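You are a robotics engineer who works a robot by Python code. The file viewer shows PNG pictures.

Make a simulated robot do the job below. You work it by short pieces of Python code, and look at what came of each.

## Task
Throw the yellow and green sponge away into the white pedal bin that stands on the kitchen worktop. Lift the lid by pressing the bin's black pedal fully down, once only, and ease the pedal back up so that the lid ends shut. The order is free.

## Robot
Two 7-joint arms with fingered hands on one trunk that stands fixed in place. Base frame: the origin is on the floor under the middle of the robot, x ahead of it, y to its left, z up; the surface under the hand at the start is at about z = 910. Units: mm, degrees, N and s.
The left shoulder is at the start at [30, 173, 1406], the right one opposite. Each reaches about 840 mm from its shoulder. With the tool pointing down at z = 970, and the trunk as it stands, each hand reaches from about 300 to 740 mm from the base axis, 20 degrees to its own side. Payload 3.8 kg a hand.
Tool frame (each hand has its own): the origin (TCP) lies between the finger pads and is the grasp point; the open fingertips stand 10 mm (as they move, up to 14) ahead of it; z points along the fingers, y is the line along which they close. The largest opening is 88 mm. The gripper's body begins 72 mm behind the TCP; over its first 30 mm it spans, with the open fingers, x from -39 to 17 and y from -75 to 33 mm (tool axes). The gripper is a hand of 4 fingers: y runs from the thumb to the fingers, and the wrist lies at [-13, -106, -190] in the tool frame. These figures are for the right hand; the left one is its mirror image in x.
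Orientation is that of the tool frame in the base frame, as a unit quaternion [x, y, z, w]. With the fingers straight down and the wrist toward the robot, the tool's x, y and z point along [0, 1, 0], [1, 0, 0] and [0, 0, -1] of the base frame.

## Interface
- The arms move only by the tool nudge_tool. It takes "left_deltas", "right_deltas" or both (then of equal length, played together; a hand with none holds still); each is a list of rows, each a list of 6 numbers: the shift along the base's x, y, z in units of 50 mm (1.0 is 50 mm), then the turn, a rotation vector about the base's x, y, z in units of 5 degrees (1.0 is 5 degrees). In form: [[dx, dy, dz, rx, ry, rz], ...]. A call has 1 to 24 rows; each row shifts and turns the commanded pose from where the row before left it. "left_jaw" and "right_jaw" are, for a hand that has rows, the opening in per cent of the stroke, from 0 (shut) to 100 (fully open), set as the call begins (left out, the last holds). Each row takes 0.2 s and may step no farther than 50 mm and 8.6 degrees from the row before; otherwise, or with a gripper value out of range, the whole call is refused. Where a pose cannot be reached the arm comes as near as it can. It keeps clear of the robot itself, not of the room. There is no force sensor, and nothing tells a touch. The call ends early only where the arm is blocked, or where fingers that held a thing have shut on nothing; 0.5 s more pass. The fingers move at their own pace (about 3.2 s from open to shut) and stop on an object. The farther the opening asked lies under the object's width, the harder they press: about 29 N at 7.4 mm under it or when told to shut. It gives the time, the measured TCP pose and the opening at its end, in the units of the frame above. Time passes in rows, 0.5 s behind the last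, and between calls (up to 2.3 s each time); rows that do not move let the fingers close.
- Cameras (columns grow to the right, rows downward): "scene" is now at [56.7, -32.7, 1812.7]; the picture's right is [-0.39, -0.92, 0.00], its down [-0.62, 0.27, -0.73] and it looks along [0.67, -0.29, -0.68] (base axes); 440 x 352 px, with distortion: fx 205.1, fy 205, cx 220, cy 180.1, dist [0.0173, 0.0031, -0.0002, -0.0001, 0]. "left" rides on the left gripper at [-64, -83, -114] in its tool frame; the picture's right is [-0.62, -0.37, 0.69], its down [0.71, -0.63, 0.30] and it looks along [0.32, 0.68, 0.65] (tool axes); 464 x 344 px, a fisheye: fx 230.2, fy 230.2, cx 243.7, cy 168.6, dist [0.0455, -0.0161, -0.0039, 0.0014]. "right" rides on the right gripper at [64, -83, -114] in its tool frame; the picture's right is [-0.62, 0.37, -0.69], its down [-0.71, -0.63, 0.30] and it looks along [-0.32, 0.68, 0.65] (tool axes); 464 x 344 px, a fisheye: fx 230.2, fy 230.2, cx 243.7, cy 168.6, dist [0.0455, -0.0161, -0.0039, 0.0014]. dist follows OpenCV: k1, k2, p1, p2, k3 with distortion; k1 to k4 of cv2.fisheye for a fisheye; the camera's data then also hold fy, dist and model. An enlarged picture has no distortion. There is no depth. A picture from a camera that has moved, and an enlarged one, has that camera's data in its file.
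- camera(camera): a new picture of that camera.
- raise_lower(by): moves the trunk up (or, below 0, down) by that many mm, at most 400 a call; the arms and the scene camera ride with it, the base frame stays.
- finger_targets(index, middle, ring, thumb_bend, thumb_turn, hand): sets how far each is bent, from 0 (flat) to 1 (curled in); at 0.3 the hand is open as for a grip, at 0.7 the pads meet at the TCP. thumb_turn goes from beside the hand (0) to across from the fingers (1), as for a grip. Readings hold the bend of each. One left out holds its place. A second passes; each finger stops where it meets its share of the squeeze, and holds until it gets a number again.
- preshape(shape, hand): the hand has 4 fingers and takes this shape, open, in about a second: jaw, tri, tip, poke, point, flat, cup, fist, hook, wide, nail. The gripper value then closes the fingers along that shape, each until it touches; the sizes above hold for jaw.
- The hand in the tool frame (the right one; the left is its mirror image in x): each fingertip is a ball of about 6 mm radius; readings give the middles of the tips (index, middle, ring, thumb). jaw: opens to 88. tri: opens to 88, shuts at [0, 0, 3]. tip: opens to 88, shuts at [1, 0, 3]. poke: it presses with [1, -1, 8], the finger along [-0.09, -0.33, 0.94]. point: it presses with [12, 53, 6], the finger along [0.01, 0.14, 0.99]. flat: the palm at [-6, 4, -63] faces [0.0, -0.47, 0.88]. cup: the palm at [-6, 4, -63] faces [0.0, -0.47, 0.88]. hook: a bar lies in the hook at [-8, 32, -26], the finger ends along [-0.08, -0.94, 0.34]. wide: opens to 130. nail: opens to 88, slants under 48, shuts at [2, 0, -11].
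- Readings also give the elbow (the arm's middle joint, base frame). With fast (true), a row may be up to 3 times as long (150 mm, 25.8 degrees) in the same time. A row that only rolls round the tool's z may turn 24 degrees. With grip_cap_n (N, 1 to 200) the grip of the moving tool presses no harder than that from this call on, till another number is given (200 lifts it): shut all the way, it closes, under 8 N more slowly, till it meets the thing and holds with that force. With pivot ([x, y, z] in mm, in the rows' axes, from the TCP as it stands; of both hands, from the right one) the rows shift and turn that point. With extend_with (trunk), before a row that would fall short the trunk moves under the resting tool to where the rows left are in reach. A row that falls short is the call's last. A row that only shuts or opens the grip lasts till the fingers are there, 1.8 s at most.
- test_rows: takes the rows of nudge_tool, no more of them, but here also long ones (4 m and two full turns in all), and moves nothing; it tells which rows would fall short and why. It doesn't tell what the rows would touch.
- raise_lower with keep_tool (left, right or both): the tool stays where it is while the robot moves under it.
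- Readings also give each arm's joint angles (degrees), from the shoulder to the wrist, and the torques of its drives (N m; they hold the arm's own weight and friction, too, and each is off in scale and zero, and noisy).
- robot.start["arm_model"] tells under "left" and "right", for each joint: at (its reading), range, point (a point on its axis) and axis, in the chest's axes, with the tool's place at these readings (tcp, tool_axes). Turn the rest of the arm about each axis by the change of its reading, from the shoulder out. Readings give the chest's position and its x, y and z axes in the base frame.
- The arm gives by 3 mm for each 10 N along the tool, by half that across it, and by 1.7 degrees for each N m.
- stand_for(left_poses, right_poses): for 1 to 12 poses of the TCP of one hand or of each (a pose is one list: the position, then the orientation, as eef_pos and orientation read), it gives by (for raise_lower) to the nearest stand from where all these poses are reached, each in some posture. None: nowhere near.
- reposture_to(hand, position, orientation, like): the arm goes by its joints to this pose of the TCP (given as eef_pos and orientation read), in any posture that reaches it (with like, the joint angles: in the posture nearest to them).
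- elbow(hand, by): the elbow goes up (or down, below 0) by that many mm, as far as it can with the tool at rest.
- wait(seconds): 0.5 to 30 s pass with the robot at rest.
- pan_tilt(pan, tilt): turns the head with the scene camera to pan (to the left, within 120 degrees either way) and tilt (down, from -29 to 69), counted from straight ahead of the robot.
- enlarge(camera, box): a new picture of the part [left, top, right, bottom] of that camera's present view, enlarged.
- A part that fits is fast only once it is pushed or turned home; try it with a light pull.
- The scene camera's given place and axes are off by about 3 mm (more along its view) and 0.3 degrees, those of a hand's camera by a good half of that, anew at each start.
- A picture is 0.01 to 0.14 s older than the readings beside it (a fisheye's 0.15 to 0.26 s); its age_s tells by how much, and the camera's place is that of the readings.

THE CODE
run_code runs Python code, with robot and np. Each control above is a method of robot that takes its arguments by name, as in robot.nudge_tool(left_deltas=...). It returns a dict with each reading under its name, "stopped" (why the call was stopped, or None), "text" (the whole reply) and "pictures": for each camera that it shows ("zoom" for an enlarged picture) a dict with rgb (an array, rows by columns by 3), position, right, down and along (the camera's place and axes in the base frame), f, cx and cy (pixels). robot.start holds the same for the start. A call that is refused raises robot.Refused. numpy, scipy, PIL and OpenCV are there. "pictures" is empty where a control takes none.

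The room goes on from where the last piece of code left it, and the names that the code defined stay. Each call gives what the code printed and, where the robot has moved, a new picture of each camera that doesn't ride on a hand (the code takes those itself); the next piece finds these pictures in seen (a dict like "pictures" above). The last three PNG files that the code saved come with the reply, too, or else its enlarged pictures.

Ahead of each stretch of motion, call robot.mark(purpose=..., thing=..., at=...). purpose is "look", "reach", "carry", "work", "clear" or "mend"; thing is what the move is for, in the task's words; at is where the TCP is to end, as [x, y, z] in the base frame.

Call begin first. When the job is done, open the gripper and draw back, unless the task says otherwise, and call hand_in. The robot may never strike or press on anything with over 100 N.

Request:
begin()

```text
The code runs in /workdir/runs/start0.
time_s: 0.0
left_eef_pos: [518.3, 1.0, 1480.0]
left_orientation: [0.707, 0.708, 0.0, 0.0]
left_opening: 87.4
left_shape: jaw
left_bend: [0.3, 0.3, 0.3, 0.3, 0.97]
left_fingertips: [[-5.5, 48.5, 2.1], [8.8, 49.7, 2.9], [22.3, 49.4, 0.9], [0.0, -50.1, 1.2]]
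left_joint angles: [-34.2, 24.3, -2.6, 89.0, -44.1, 50.3, 49.4]
left_joint torques: [-5.27, -6.92, 1.38, -3.69, -0.34, -0.41, 0.06]
left_elbow: [167.5, 185.7, 1699.7]
right_eef_pos: [314.9, -410.9, 1478.7]
right_orientation: [0.707, 0.707, 0.0, -0.001]
right_opening: 87.7
right_shape: jaw
right_bend: [0.3, 0.3, 0.3, 0.3, 0.97]
right_fingertips: [[5.1, 48.3, 2.1], [-8.6, 49.9, 2.7], [-23.4, 50.2, -0.4], [0.0, -49.4, 0.8]]
right_joint angles: [21.2, -19.3, -12.7, 112.7, 3.6, 45.5, -43.1]
right_joint torques: [-1.36, -4.08, 2.19, -5.46, 0.25, -0.29, 0.0]
right_elbow: [-44.4, -263.1, 1709.3]
trunk travel left (down, up): [-413.0, 177.0]
chest position: [0.6, -0.5, 1405.9]
chest axes: [[1.0, 0.0, -0.0002], [0.0, 1.0, 0.0001], [0.0002, -0.0001, 1.0]]
head pan, tilt: [-23.1, 42.8]
at 0 s; pictures: scene
```

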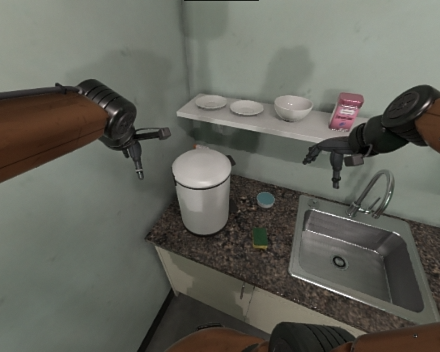

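```python
import json
s=robot.start
print({k:v for k,v in s.items() if k not in('pictures','text')})
p=s['pictures']['scene']; print({k:v for k,v in p.items() if k!='rgb'})
from PIL import Image
z1=robot.enlarge(camera='scene',box=[150,125,300,275])
z2=robot.enlarge(camera='scene',box=[160,130,250,250])
z3=robot.enlarge(camera='scene',box=[225,200,295,270])
for z in (z1,z2,z3):
    p=z['pictures']['zoom']; print({k:v for k,v in p.items() if k!='rgb'},p['rgb'].shape)
```

```text
{'stopped': None, 'time_s': 0.0, 'left_eef_pos': [518.3, 1.0, 1480.0], 'left_orientation': [0.707, 0.708, 0.0, 0.0], 'left_opening': 87.4, 'left_shape': 'jaw', 'left_bend': [0.3, 0.3, 0.3, 0.3, 0.97], 'left_fingertips': [[-5.5, 48.5, 2.1], [8.8, 49.7, 2.9], [22.3, 49.4, 0.9], [0.0, -50.1, 1.2]], 'left_joint angles': [-34.2, 24.3, -2.6, 89.0, -44.1, 50.3, 49.4], 'left_joint torques': [-5.27, -6.92, 1.38, -3.69, -0.34, -0.41, 0.06], 'left_elbow': [167.5, 185.7, 1699.7], 'right_eef_pos': [314.9, -410.9, 1478.7], 'right_orientation': [0.707, 0.707, 0.0, -0.001], 'right_opening': 87.7, 'right_shape': 'jaw', 'right_bend': [0.3, 0.3, 0.3, 0.3, 0.97], 'right_fingertips': [[5.1, 48.3, 2.1], [-8.6, 49.9, 2.7], [-23.4, 50.2, -0.4], [0.0, -49.4, 0.8]], 'right_joint angles': [21.2, -19.3, -12.7, 112.7, 3.6, 45.5, -43.1], 'right_joint torques': [-1.36, -4.08, 2.19, -5.46, 0.25, -0.29, 0.0], 'right_elbow': [-44.4, -263.1, 1709.3], 'trunk travel left (down, up)': [-413.0, 177.0], 'chest position': [0.6, -0.5, 1405.9], 'chest axes': [[1.0, 0.0, -0.0002], [0.0, 1.0, 0.0001], [0.0002, -0.0001, 1.0]], 'head pan, tilt': [-23.1, 42.8], 'arm_model': {'left': {'at': [-34.18, 24.31, -2.62, 89.02, -44.08, 50.33, 49.36], 'range': [[-129.0, 129.0], [-84.0, 118.0], [-147.0, 147.0], [2.0, 147.0], [-164.0, 164.0], [-115.0, 115.0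], [-172.0, 172.0]], 'point': [[29.8, 119.3, -148.3], [29.7, 173.6, 0.3], [62.7, 182.8, 90.7], [167.1, 183.5, 293.9], [253.5, 131.6, 307.4], [412.3, 13.4, 265.4], [454.4, 13.4, 209.5]], 'axis': [[-0.0002, 0.343, 0.9394], [0.5618, 0.7771, -0.2837], [-0.3404, -0.0953, -0.9354], [0.5267, 0.8048, -0.2737], [-0.7846, 0.5841, 0.2078], [0.6059, 0.6514, 0.4567], [-0.602, 0.0001, 0.7985]], 'slides': [False, False, False, False, False, False, False], 'tcp': [518.2, 0.8, 75.6], 'tool_axes': [[-0.0001, 1.0, -0.0002], [1.0, 0.0001, 0.0002], [0.0002, -0.0002, -1.0]]}, 'right': {'at': [21.18, -19.35, -12.68, 112.66, 3.62, 45.46, -43.07], 'range': [[-129.0, 129.0], [-84.0, 118.0], [-147.0, 147.0], [2.0, 147.0], [-164.0, 164.0], [-115.0, 115.0], [-172.0, 172.0]], 'point': [[29.8, -119.1, -148.3], [29.7, -173.3, 0.3], [-0.2, -193.7, 90.0], [-42.3, -263.2, 303.5], [38.1, -324.9, 312.0], [207.6, -423.4, 262.0], [249.8, -423.4, 206.1]], 'axis': [[0.0002, 0.3428, -0.9394], [0.3612, 0.8759, 0.3197], [-0.3091, -0.211, 0.9273], [0.5455, 0.7594, 0.3546], [0.838, -0.4867, -0.2469], [0.5454, 0.7306, 0.4109], [0.6018, 0.0, -0.7987]], 'slides': [False, False, False, False, False, False, False], 'tcp': [313.5, -410.8, 72.2], 'tool_axes': [[-0.0001, 1.0, -0.0001], [1.0, 0.0001, 0.0], [0.0, -0.0001, -1.0]]}}}
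{'position': array([  56.7,  -32.7, 1812.7]), 'right': array([-0.3927, -0.9197,  0.    ]), 'down': array([-0.6248,  0.2668, -0.7338]), 'along': array([ 0.6749, -0.2881, -0.6794]), 'f': 205.1, 'cx': 220.0, 'cy': 180.1, 'fy': 205.0, 'dist': array([ 0.0173,  0.0031, -0.0002, -0.0001,  0.    ]), 'model': 'radial', 'age_s': 0.108}
{'position': array([  56.7,  -32.7, 1812.7]), 'right': array([-0.3927, -0.9197,  0.    ]), 'down': array([-0.6248,  0.2668, -0.7338]), 'along': array([ 0.6749, -0.2881, -0.6794]), 'f': 480.5, 'cx': 208.2, 'cy': 128.9, 'age_s': 0.108} (351, 440, 3)
{'position': array([  56.7,  -32.7, 1812.7]), 'right': array([-0.3927, -0.9197,  0.    ]), 'down': array([-0.6248,  0.2668, -0.7338]), 'along': array([ 0.6749, -0.2881, -0.6794]), 'f': 600.1, 'cx': 263.7, 'cy': 146.4, 'age_s': 0.108} (351, 440, 3)
{'position': array([  56.7,  -32.7, 1812.7]), 'right': array([-0.3927, -0.9197,  0.    ]), 'down': array([-0.6248,  0.2668, -0.7338]), 'along': array([ 0.6749, -0.2881, -0.6794]), 'f': 1030.3, 'cx': 19.4, 'cy': -99.7, 'age_s': 0.108} (351, 440, 3)
at 0 s; pictures: 002_zoom.png, 003_zoom.png, 004_zoom.png
```

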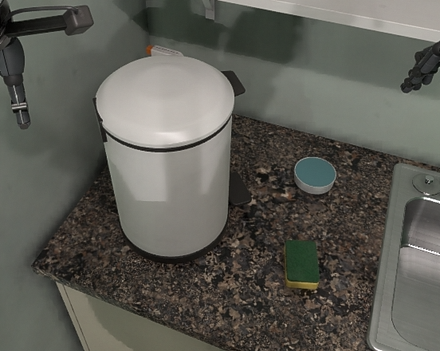

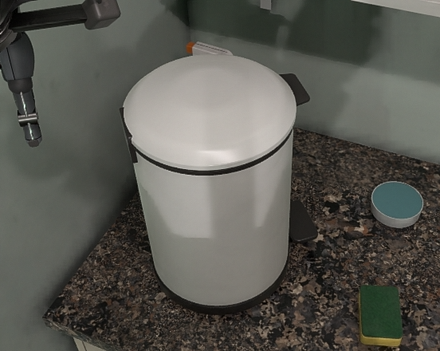

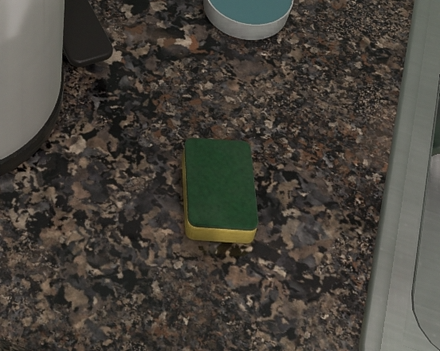

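```python
import cv2
from scipy.spatial.transform import Rotation as Rot
def ray(p,u,v):
    m=p.get('model')
    K=np.array([[p['f'],0,p['cx']],[0,p.get('fy',p['f']),p['cy']],[0,0,1.]])
    pt=np.array([[[u,v]]],float)
    if m is None: x,y=(u-p['cx'])/p['f'],(v-p['cy'])/p['f']
    elif m=='radial': x,y=cv2.undistortPoints(pt,K,np.array(p['dist']))[0,0]
    else: x,y=cv2.fisheye.undistortPoints(pt,K,np.array(p['dist']))[0,0]
    d=x*np.array(p['right'])+y*np.array(p['down'])+np.array(p['along'])
    return np.array(p['position'],float),d/np.linalg.norm(d)
def onz(p,u,v,z):
    o,d=ray(p,u,v); return o+d*(z-o[2])/d[2]
def proj(p,P):
    P=np.atleast_2d(np.array(P,float))-p['position']
    c=np.stack([P@p['right'],P@p['down'],P@p['along']],1)
    m=p.get('model')
    K=np.array([[p['f'],0,p['cx']],[0,p.get('fy',p['f']),p['cy']],[0,0,1.]])
    if m is None: return c[:,:2]/c[:,2:]*p['f']+[p['cx'],p['cy']]
    if m=='radial': return cv2.projectPoints(c,np.zeros(3),np.zeros(3),K,np.array(p['dist']))[0][:,0]
    r=np.hypot(c[:,0],c[:,1]); th=np.arctan2(r,c[:,2]); k=p['dist']
    td=th*(1+k[0]*th**2+k[1]*th**4+k[2]*th**6+k[3]*th**8)
    return c[:,:2]/np.maximum(r,1e-9)[:,None]*td[:,None]*p['f']+[p['cx'],p['cy']]
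def tri(rays):
    A=np.zeros((3,3));b=np.zeros(3)
    for o,d in rays:
        M=np.eye(3)-np.outer(d,d);A+=M;b+=M@o
    X=np.linalg.solve(A,b)
    return X,[float(np.linalg.norm(np.cross(X-o,d))) for o,d in rays]
def save(p,name,sc=2,gain=1.0,pts=None,gamma=1.0):
    im=p['rgb'] if isinstance(p,dict) else p
    im=(np.clip((im/255.)**gamma*gain,0,1)*255).astype(np.uint8)
    im=cv2.resize(im,None,fx=sc,fy=sc,interpolation=cv2.INTER_CUBIC)
    if pts is not None:
        for u,v in proj(p,pts):
            if abs(u)<5000 and abs(v)<5000: cv2.circle(im,(int(round((u+.5)*sc-.5)),int(round((v+.5)*sc-.5))),1,(255,0,0),-1)
    Image.fromarray(im).save(name)
L0=robot.camera(camera='left')['pictures']['left']
R0=robot.camera(camera='right')['pictures']['right']
S0=robot.camera(camera='scene')['pictures']['scene']
save(L0,'a.png');save(R0,'b.png');save(S0,'c.png')
for p in (L0,R0): print({k:v for k,v in p.items() if k!='rgb'})
```

```text
{'position': array([ 435.3,  -64.3, 1595. ]), 'right': array([-0.3698, -0.6202, -0.6917]), 'down': array([-0.6296,  0.7148, -0.3043]), 'along': array([ 0.6832,  0.323 , -0.6549]), 'f': 230.2, 'cx': 243.7, 'cy': 168.6, 'fy': 230.2, 'dist': array([ 0.0455, -0.0161, -0.0039,  0.0014]), 'model': 'fisheye', 'age_s': 0.229}
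{'position': array([ 231.4, -346.6, 1592.1]), 'right': array([ 0.3688, -0.6193,  0.6931]), 'down': array([-0.6299, -0.7149, -0.3036]), 'along': array([ 0.6835, -0.3247, -0.6538]), 'f': 230.2, 'cx': 243.7, 'cy': 168.6, 'fy': 230.2, 'dist': array([ 0.0455, -0.0161, -0.0039,  0.0014]), 'model': 'fisheye', 'age_s': 0.225}
at 0 s; pictures: a.png, b.png, c.png
```

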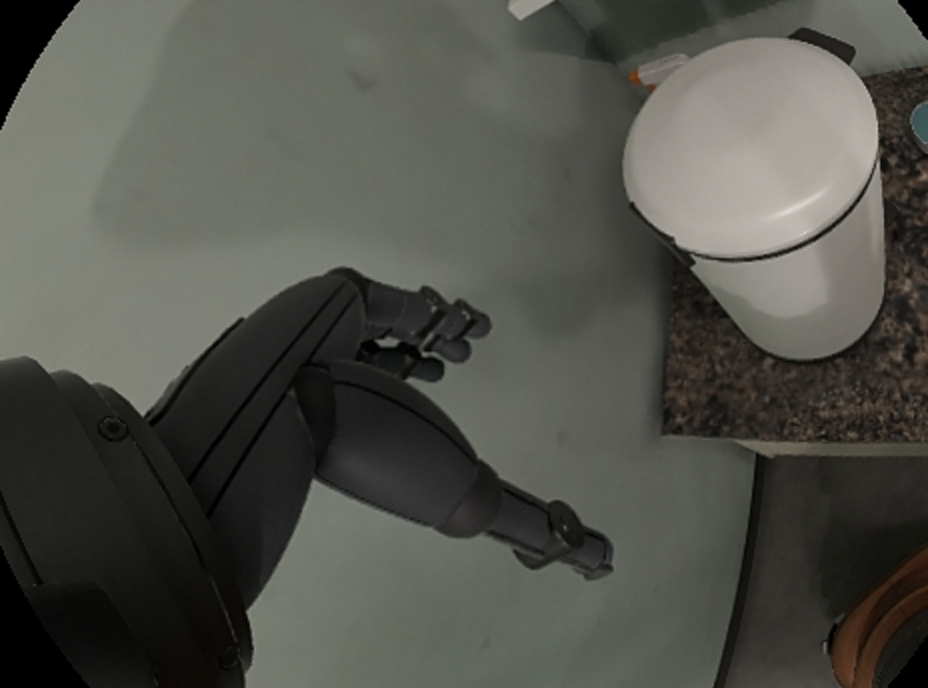

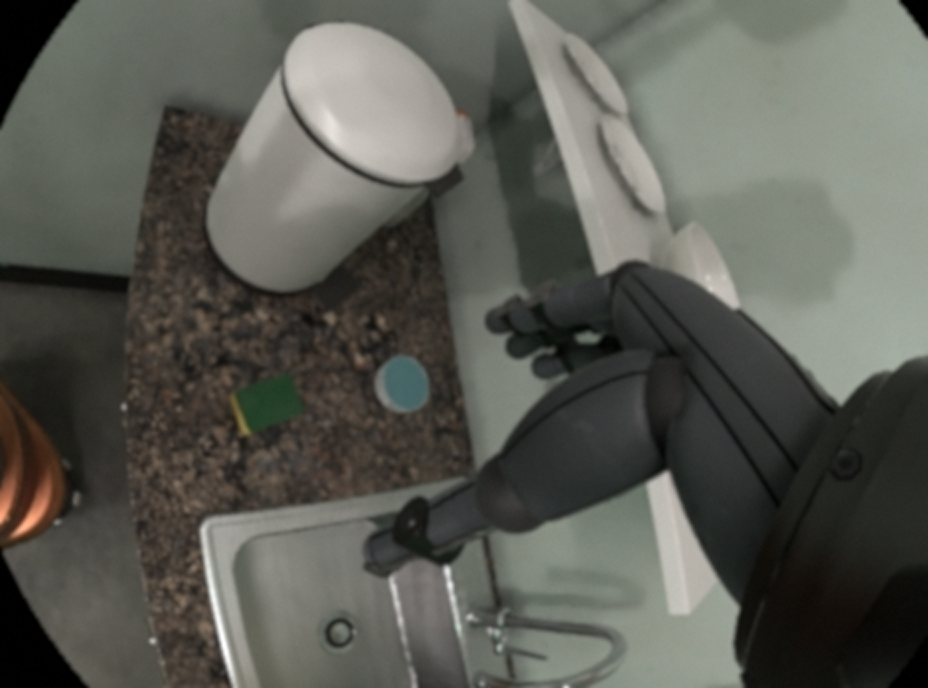

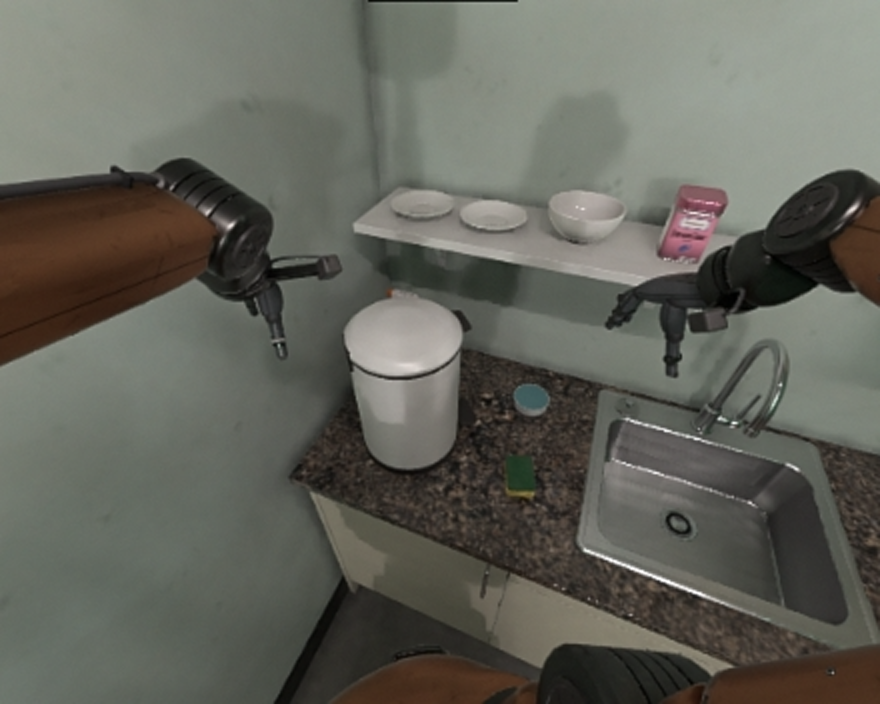

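```python
def Z(cam,box): return robot.enlarge(camera=cam,box=box)['pictures']['zoom']
Zp=Z('scene',[205,175,265,235]); save(Zp,'a.png',2,gamma=0.6)
Zrp=Z('right',[120,105,210,185]); save(Zrp,'b.png',2,gamma=0.6)
Zl=Z('scene',[165,135,245,200]); save(Zl,'c.png',2)
for p in (Zp,Zrp,Zl): print({k:v for k,v in p.items() if k!='rgb'})
```

```text
{'position': array([  56.7,  -32.7, 1812.7]), 'right': array([-0.3927, -0.9197,  0.    ]), 'down': array([-0.6248,  0.2668, -0.7338]), 'along': array([ 0.6749, -0.2881, -0.6794]), 'f': 1200.9, 'cx': 132.1, 'cy': 29.6, 'age_s': 0.108}
{'position': array([ 231.4, -346.6, 1592.1]), 'right': array([ 0.3688, -0.6193,  0.6931]), 'down': array([-0.6299, -0.7149, -0.3036]), 'along': array([ 0.6835, -0.3247, -0.6538]), 'f': 1018.8, 'cx': 614.1, 'cy': 350.1, 'age_s': 0.225}
{'position': array([  56.7,  -32.7, 1812.7]), 'right': array([-0.3927, -0.9197,  0.    ]), 'down': array([-0.6248,  0.2668, -0.7338]), 'along': array([ 0.6749, -0.2881, -0.6794]), 'f': 1107.1, 'cx': 300.6, 'cy': 243.2, 'age_s': 0.108}
at 0 s; pictures: a.png, b.png, c.png
```

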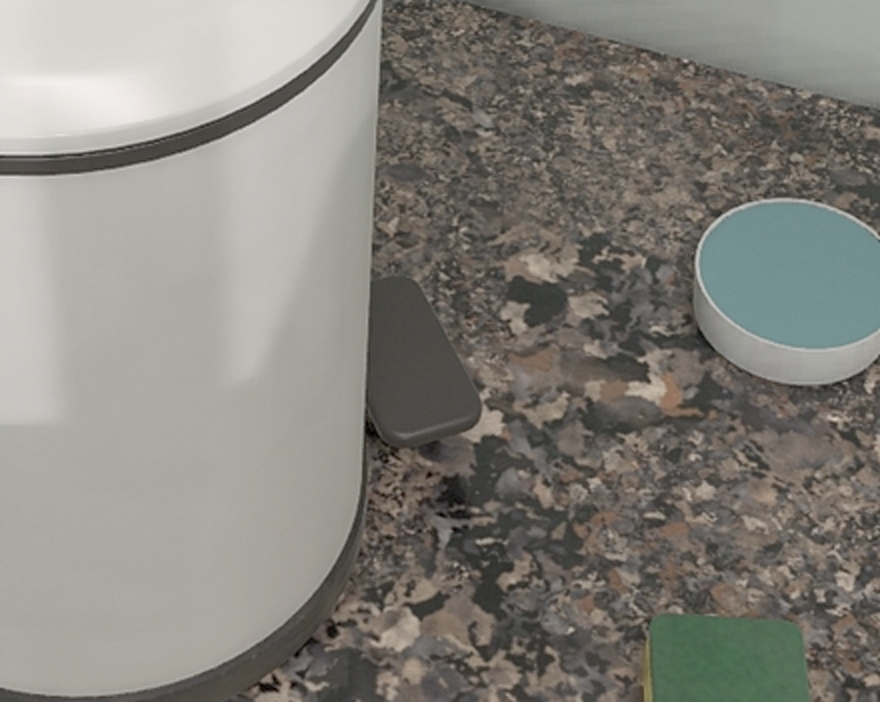

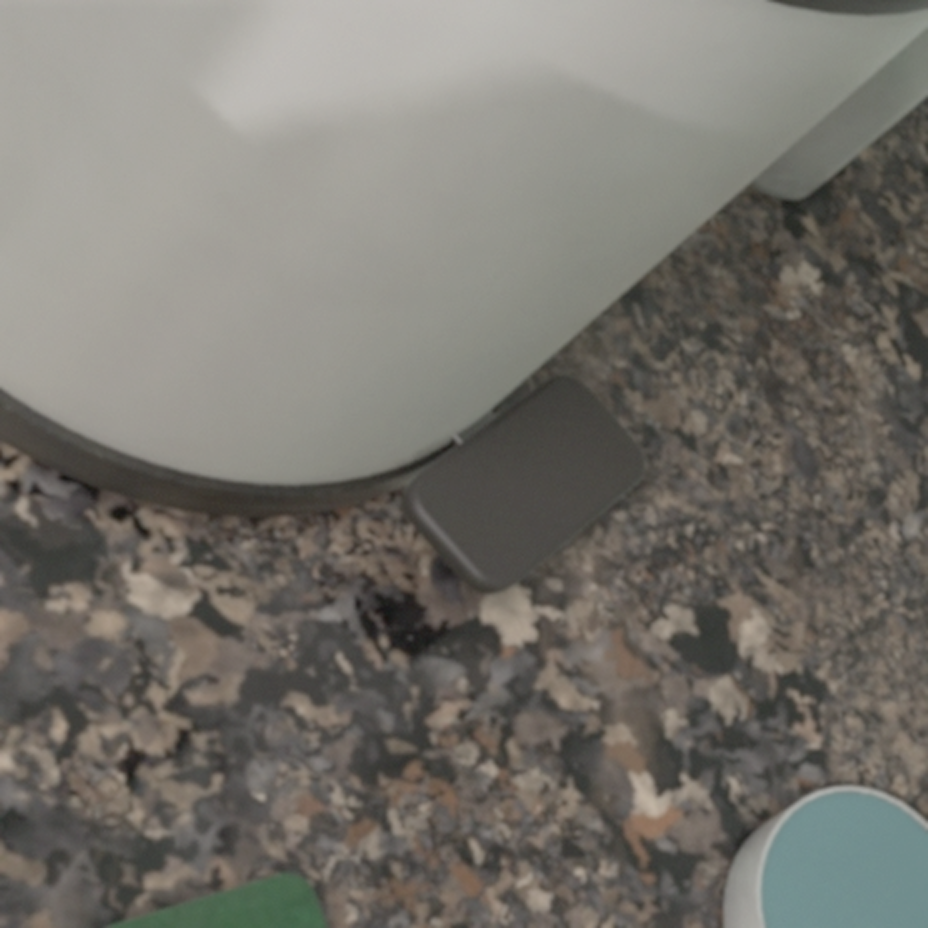

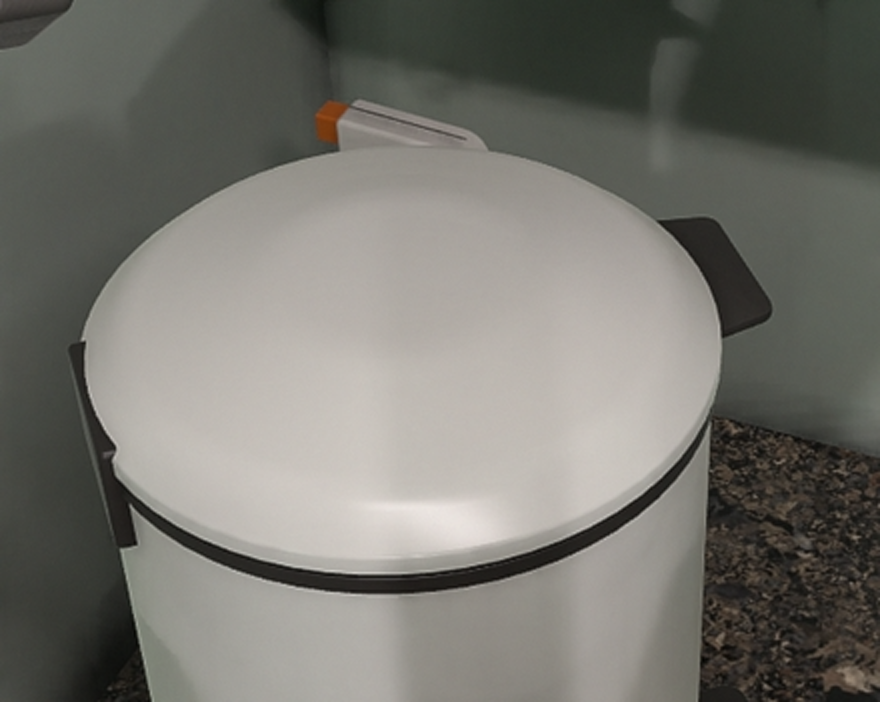

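```python
def r2(p,u,v,sc=2): return ray(p,(u+.5)/sc-.5,(v+.5)/sc-.5)
np.set_printoptions(precision=1,suppress=True)
for n,a,b in [('far outer',(411,280),(643,468)),('near outer',(477,413),(497,580)),('near inner',(398,436),(412,490)),('orange',(683,408),(648,828)),('white',(652,388),(647,795)),('black',(540,297),(706,645)),('sponge corner',(657,620),(298,880))]:
    print(n,tri([r2(Zp,*a),r2(Zrp,*b)]))
Zs=Z('scene',[240,218,282,258]); save(Zs,'a.png',2,gamma=0.7)
Zrs=Z('right',[105,175,165,228]); save(Zrs,'b.png',2,gamma=0.7)
Zrl=Z('right',[125,0,250,110]); save(Zrl,'c.png',2,gamma=0.8)
```

```text
far outer (array([ 732.3, -396.7,  962. ]), [0.6346583881871732, 0.6346583881872887])
near outer (array([ 649.4, -389.3,  962.5]), [0.5647394896048097, 0.5647394896046253])
near inner (array([ 646.5, -348.4,  969.5]), [0.36655519581783846, 0.36655519581781265])
orange (array([ 639.2, -493.4,  929.4]), [2.230587484532546, 2.2305874845326135])
white (array([ 651. , -484.7,  931.3]), [0.42347410875373315, 0.42347410875372365])
black (array([ 723.9, -465. ,  926.5]), [1.9763954018790721, 1.9763954018793592])
sponge corner (array([ 527.6, -413.9,  950.6]), [0.4127237923041683, 0.41272379230422246])
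at 0 s; pictures: a.png, b.png, c.png
```

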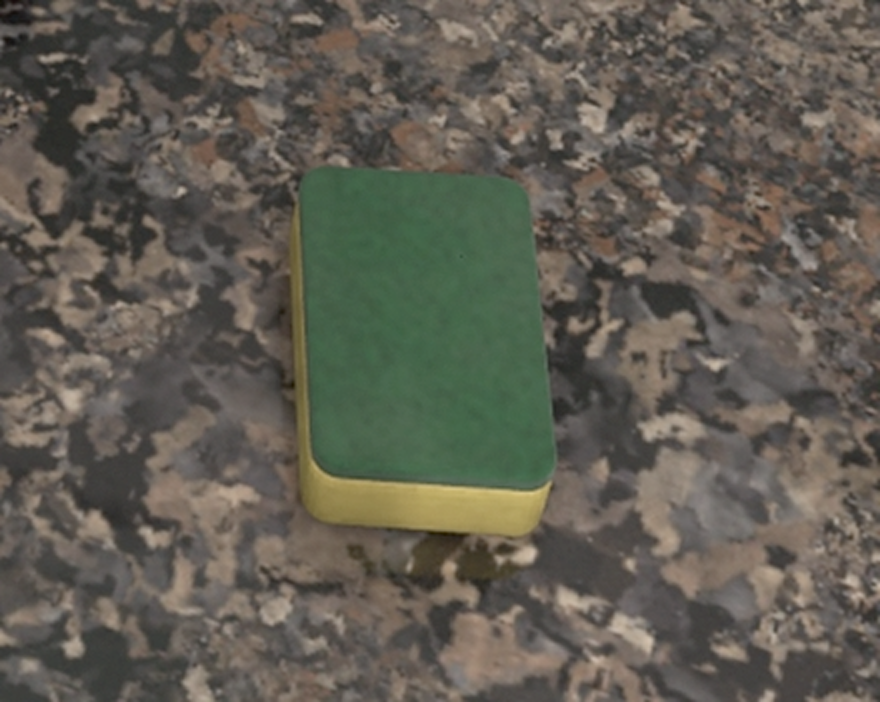

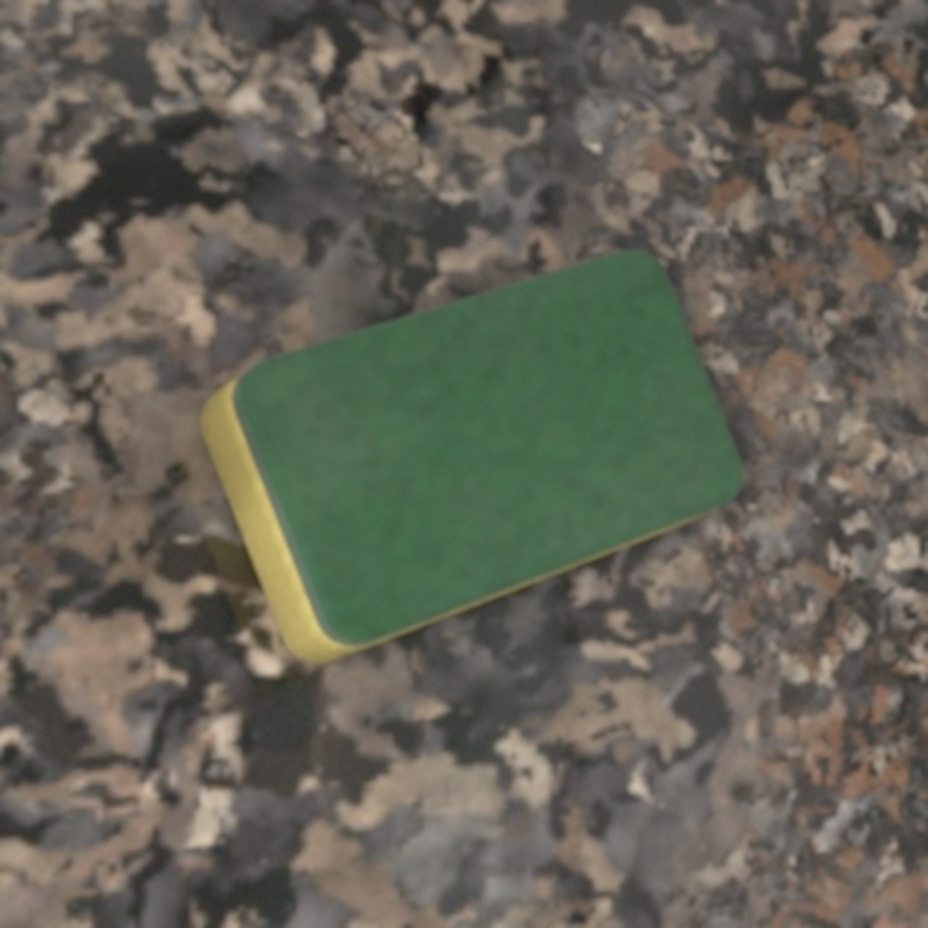

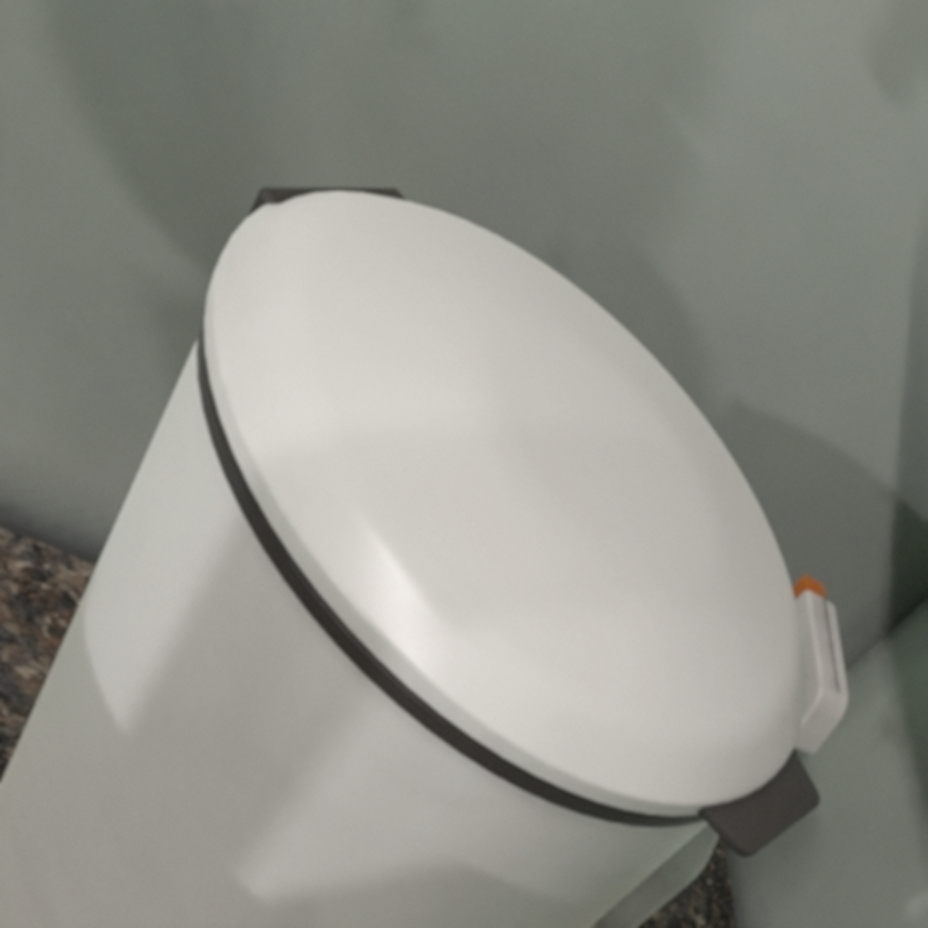

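```python
def ortho(p,z,x0,x1,y0,y1,res=1.0):
    xs=np.arange(x1,x0,-res);ys=np.arange(y1,y0,-res)
    X,Y=np.meshgrid(xs,ys,indexing='ij')
    uv=proj(p,np.stack([X.ravel(),Y.ravel(),np.full(X.size,z)],1)).reshape(X.shape+(2,)).astype(np.float32)
    return cv2.remap(p['rgb'],uv[...,0],uv[...,1],cv2.INTER_CUBIC)
ZA=Z('scene',[165,215,245,280]); ZB=Z('right',[55,90,145,180]); ZC=Z('left',[385,150,464,229])
ims=[ortho(p,920,300,600,-420,-60,1) for p in (ZA,ZB,ZC)]
save(np.hstack(ims),'a.png',1,gamma=0.6)
def match(p,q,z,box,res=0.8):
    a=ortho(p,z,*box,res);b=ortho(q,z,*box,res)
    ga=(cv2.cvtColor(a,cv2.COLOR_RGB2GRAY)/255.)**.6;gb=(cv2.cvtColor(b,cv2.COLOR_RGB2GRAY)/255.)**.6
    ga=ga.astype(np.float32);gb=gb.astype(np.float32)
    out=[];w=22;s=22
    for i in range(w+s,ga.shape[0]-w-s,30):
        for j in range(w+s,ga.shape[1]-w-s,30):
            t=ga[i-w:i+w+1,j-w:j+w+1];S=gb[i-w-s:i+w+s+1,j-w-s:j+w+s+1]
            if t.min()<=0.01 or S.min()<=0.01 or t.std()<0.04 or t.mean()>0.5: continue
            r=cv2.matchTemplate(S,t,cv2.TM_CCOEFF_NORMED);_,m,_,(x,y)=cv2.minMaxLoc(r)
            if m<0.7 or x in(0,2*s) or y in (0,2*s): continue
            dx=(r[y,x-1]-r[y,x+1])/(2*(r[y,x-1]-2*m+r[y,x+1]));dy=(r[y-1,x]-r[y+1,x])/(2*(r[y-1,x]-2*m+r[y+1,x]))
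            P=np.array([box[1]-i*res,box[3]-j*res,z]);Q=np.array([box[1]-(i+y+dy-s)*res,box[3]-(j+x+dx-s)*res,z])
            rs=[(c['position'],(T-c['position'])/np.linalg.norm(T-c['position'])) for c,T in((p,P),(q,Q))]
            X,e=tri(rs);out.append([*X,e[0],*(Q-P)[:2]])
    return np.array(out)
for n,p,q in(('S-R',ZA,ZB),('S-L',ZA,ZC),('R-L',ZB,ZC)):
    o=match(p,q,920,(300,600,-420,-60)); print(n,len(o),np.median(o,0) if len(o) else '',o.std(0) if len(o) else '')
o=match(Zs,Zrs,920,(380,620,-560,-300));print(len(o),np.median(o,0),o.std(0))
o=match(Zp,Zrp,920,(520,820,-600,-300));print(len(o),np.median(o,0),o.std(0))
```

```text
S-R 48 [ 515.5 -215.1  920.9    0.5   -1.2    0.2] [40.  64.   0.9  0.1  0.2  0.4]
S-L 21 [ 541.7 -167.   918.     0.4    0.7    0.9] [27.1 38.5  0.5  0.1  0.2  0.2]
R-L 24 [ 542.7 -166.5  916.5    0.5    1.9    0.9] [27.8 41.   0.2  0.   0.1  0. ]
9 [ 486.7 -406.   923.2    0.4   -1.     0.9] [31.8 41.2  9.9  0.1  0.8  3.5]
40 [ 685.6 -430.1  922.4    0.8   -1.9    1. ] [62.4 52.   7.9  0.6  2.1  2.7]
at 0 s; pictures: a.png
```

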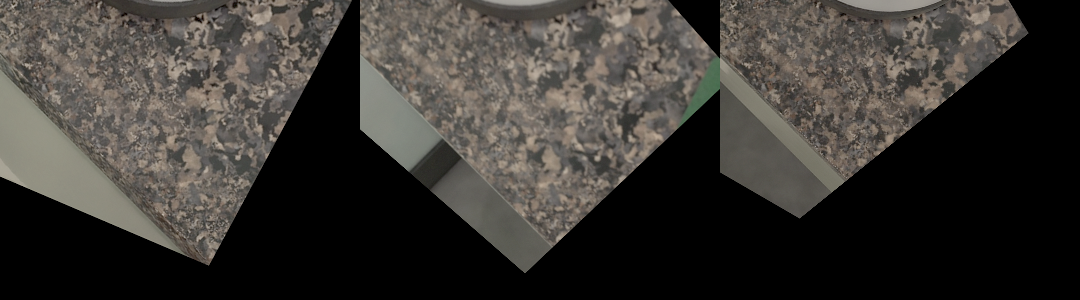

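```python
def o2(p,u,v,z,sc=2): return onz(p,(u+.5)/sc-.5,(v+.5)/sc-.5,z)
print('sponge')
sp=[]
for a,b in [((307,173),(650,256)),((523,184),(740,488)),((550,476),(338,637)),((318,466),(240,378))]:
    X,e=tri([r2(Zs,*a),r2(Zrs,*b)]);print(X,e,o2(Zs,*a,944),o2(Zrs,*b,944))
print('bottom',tri([r2(Zs,535,530),r2(Zrs,303,661)]),tri([r2(Zs,311,515),r2(Zrs,203,412)]))
ZLl=Z('left',[300,0,464,150]); save(ZLl,'b.png',2)
print('lid tab',tri([r2(Zl,714,219),r2(Zrl,817,798)]),tri([r2(Zl,770,313),r2(Zrl,748,851)]))
print('hinge',tri([r2(Zl,69,345),r2(Zrl,398,189)]),tri([r2(Zl,101,457),r2(Zrl,260,189)]))
print('spray',tri([r2(Zl,328,112),r2(Zrl,810,582)]))
print('shelf corner',tri([r2(S0,354,224),r2(R0,511,3),r2(L0,508,8)]))
print('counter corner',tri([r2(S0,290,476),r2(R0,165,106),r2(L0,662,435)]))
for n,uv in [('cfront',(600,620)),('cback1',(470,351)),('cback2',(600,386)),('cback3',(879,452)),('leftedge',(345,400)),('sink nl',(578,545)),('sink fl',(601,391))]: print(n,o2(S0,*uv,916))
print('tin',tri([r2(S0,531,397),r2(R0,405,382)]))
print('tap top',tri([r2(S0,770,341),r2(R0,622,645)]))
save(ortho(S0,916,100,1200,-1100,300,2),'a.png',1,gamma=0.7)
```

```text
sponge
[ 529.7 -414.2  949.3] [0.4899234967943556, 0.4899234967944023] [ 533.1 -416.5  944. ] [ 531.6 -414.8  944. ]
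[ 499.2 -464.7  956.2] [0.36057216305404627, 0.36057216305413853] [ 505.9 -470.8  944. ] [ 504.  -467.1  944. ]
[ 420.4 -422.7  956.2] [0.057671588470398494, 0.05767158847049206] [ 425.6 -428.2  944. ] [ 423.9 -424.2  944. ]
[ 450.6 -372.1  947.1] [0.13756567657430976, 0.13756567657424354] [ 452.2 -373.3  944. ] [ 451.6 -372.3  944. ]
bottom (array([ 421.7, -424.6,  924.8]), [0.1263219052893923, 0.1263219052894536]) (array([ 449.4, -372.9,  922.4]), [0.7431273867789869, 0.7431273867790836])
lid tab (array([ 720.3, -366.1, 1274.3]), [1.6200195870158034, 1.62001958701546]) (array([ 660.5, -362.4, 1271.4]), [0.31962967213198806, 0.31962967213201365])
hinge (array([ 745.1, -103.9, 1273.8]), [0.9040118151709579, 0.904011815170893]) (array([ 676.3,  -99.8, 1274. ]), [1.102222603103945, 1.102222603103869])
spray (array([ 990. , -279.5, 1185.8]), [1.819787969392169, 1.819787969392384])
shelf corner (array([ 955.5, -201.2, 1401.4]), [5.911876764812844, 11.3186915091943, 5.590688832217049])
counter corner (array([701.1,  91.7, 922.5]), [2.4221399213061505, 2.027869116920247, 1.9296411109767722])
cfront [ 160.9 -406.8  916. ]
cback1 [ 952.6 -521.   916. ]
cback2 [ 655.8 -810.3  916. ]
cback3 [  194.1 -1305.    916. ]
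leftedge [901.6 -90.9 916. ]
sink nl [ 292.2 -455.9  916. ]
sink fl [ 638.1 -799.6  916. ]
tin (array([ 662.8, -564.9,  964.5]), [1.0794764097346763, 1.0794764097346419])
tap top (array([ 386.3, -898.6, 1268.6]), [2.2736162000657827, 2.2736162000654887])
at 0 s; pictures: b.png, a.png
```

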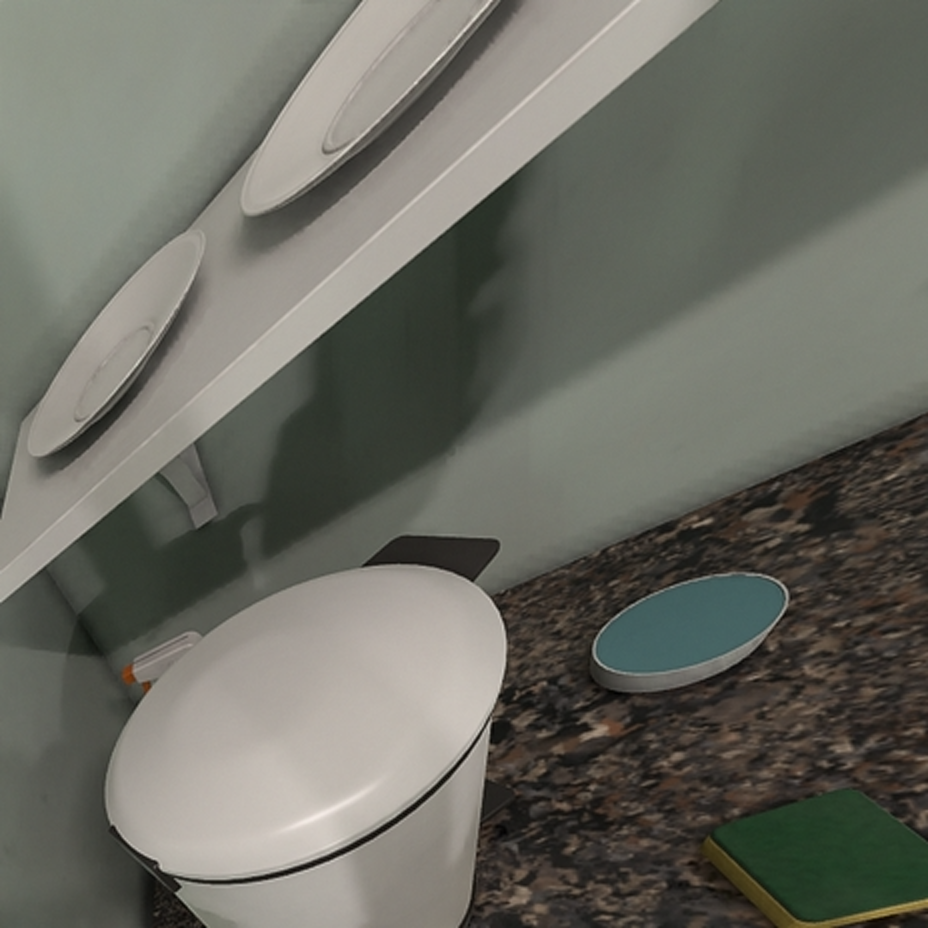

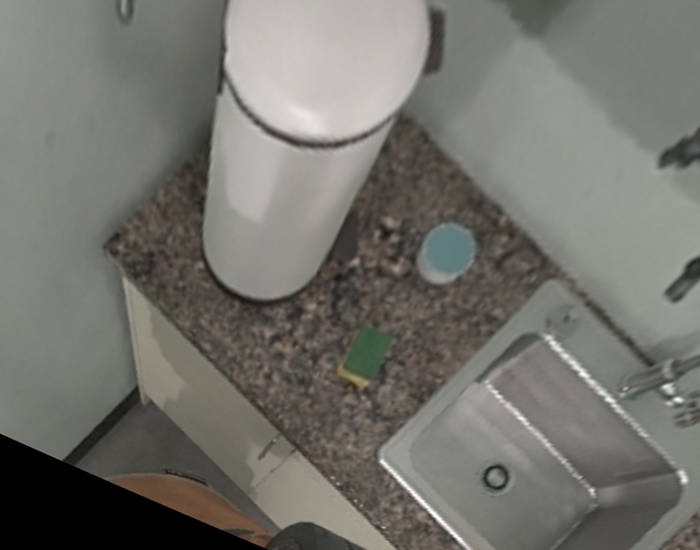

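```python
ZLs=Z('left',[440,60,464,150]); save(ZLs,'a.png',2,gamma=0.6)
print({k:v for k,v in ZLs.items() if k!='rgb'})
print('pedal near outer',tri([r2(Zp,477,413),r2(Zrp,497,580),r2(ZLl,513,796)]))
print('tab',tri([r2(Zl,714,219),r2(Zrl,817,798),r2(ZLl,399,537)]),tri([r2(Zl,770,313),r2(Zrl,748,851),r2(ZLl,498,541)]))
print('hinge',tri([r2(Zl,69,345),r2(Zrl,398,189),r2(ZLl,108,829)]),tri([r2(Zl,101,457),r2(Zrl,260,189),r2(ZLl,156,869)]))
for a,b,c in [((307,173),(650,256),(714,827)),((523,184),(740,488),(851,790)),((318,466),(240,378),(800,918))]:
    print('sponge',tri([r2(Zs,*a),r2(Zrs,*b),r2(ZLl,*c)]))
from scipy.optimize import least_squares
def circfit(obs,x0):
    def f(x):
        return [np.linalg.norm(o2(p,u,v,x[2])[:2]-x[:2])-x[3] for p,u,v in obs]
    r=least_squares(f,x0);return r.x,np.round(r.fun,1)
# lower edge of black rim band
obs=[(Zl,135,510),(Zl,200,556),(Zl,300,586),(Zl,380,593),(Zl,500,581),(Zl,600,545),(Zl,680,483),(Zrl,210,430),(Zrl,273,566),(Zrl,400,705),(Zrl,520,790),(Zrl,640,825),(ZLl,240,886),(ZLl,350,860),(ZLl,450,782)]
print(circfit(obs,[700,-230,1265,115]))
save(ZA,'b.png',2,gamma=0.6);save(ZB,'c.png',2,gamma=0.6)
```

```text
{'position': array([ 435.3,  -64.3, 1595. ]), 'right': array([-0.4, -0.6, -0.7]), 'down': array([-0.6,  0.7, -0.3]), 'along': array([ 0.7,  0.3, -0.7]), 'f': 718.1, 'cx': -711.5, 'cy': 538.8, 'age_s': 0.229}
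pedal near outer (array([ 651.1, -389.2,  959. ]), [1.360559275766121, 1.1401721095679371, 1.9893115704809061])
tab (array([ 725.8, -366.9, 1269.9]), [2.694757707033718, 1.4075828954445258, 1.39326201423367]) (array([ 664.4, -363.1, 1268.5]), [1.1982493359828734, 0.739309041688451, 0.6847324004721113])
hinge (array([ 745.5, -103.4, 1273.1]), [1.457844246889941, 0.5080713619995377, 1.160705699418261]) (array([ 675.2,  -99.6, 1274.2]), [1.6955880528857277, 0.7005733093597404, 1.2853658823284018])
sponge (array([ 532.2, -415.6,  945.8]), [0.12213688802566117, 1.5579910967854795, 1.5364748386581262])
sponge (array([ 502.8, -466.7,  948.4]), [1.7760970405807948, 0.7109175081365682, 1.2524592978122857])
sponge (array([ 454.5, -374. ,  939.8]), [0.990664495735019, 2.1448234151933145, 1.9955173250960243])
(array([ 698.1, -224.1, 1259.9,  124.3]), array([-0.7, -0.4, -1.4, -1.7, -0.9, -0.3, -0.7, -1.5,  1.1,  0.8,  1.9,
       -0.4,  2.4,  4.2, -2.4]))
at 0 s; pictures: a.png, b.png, c.png
```

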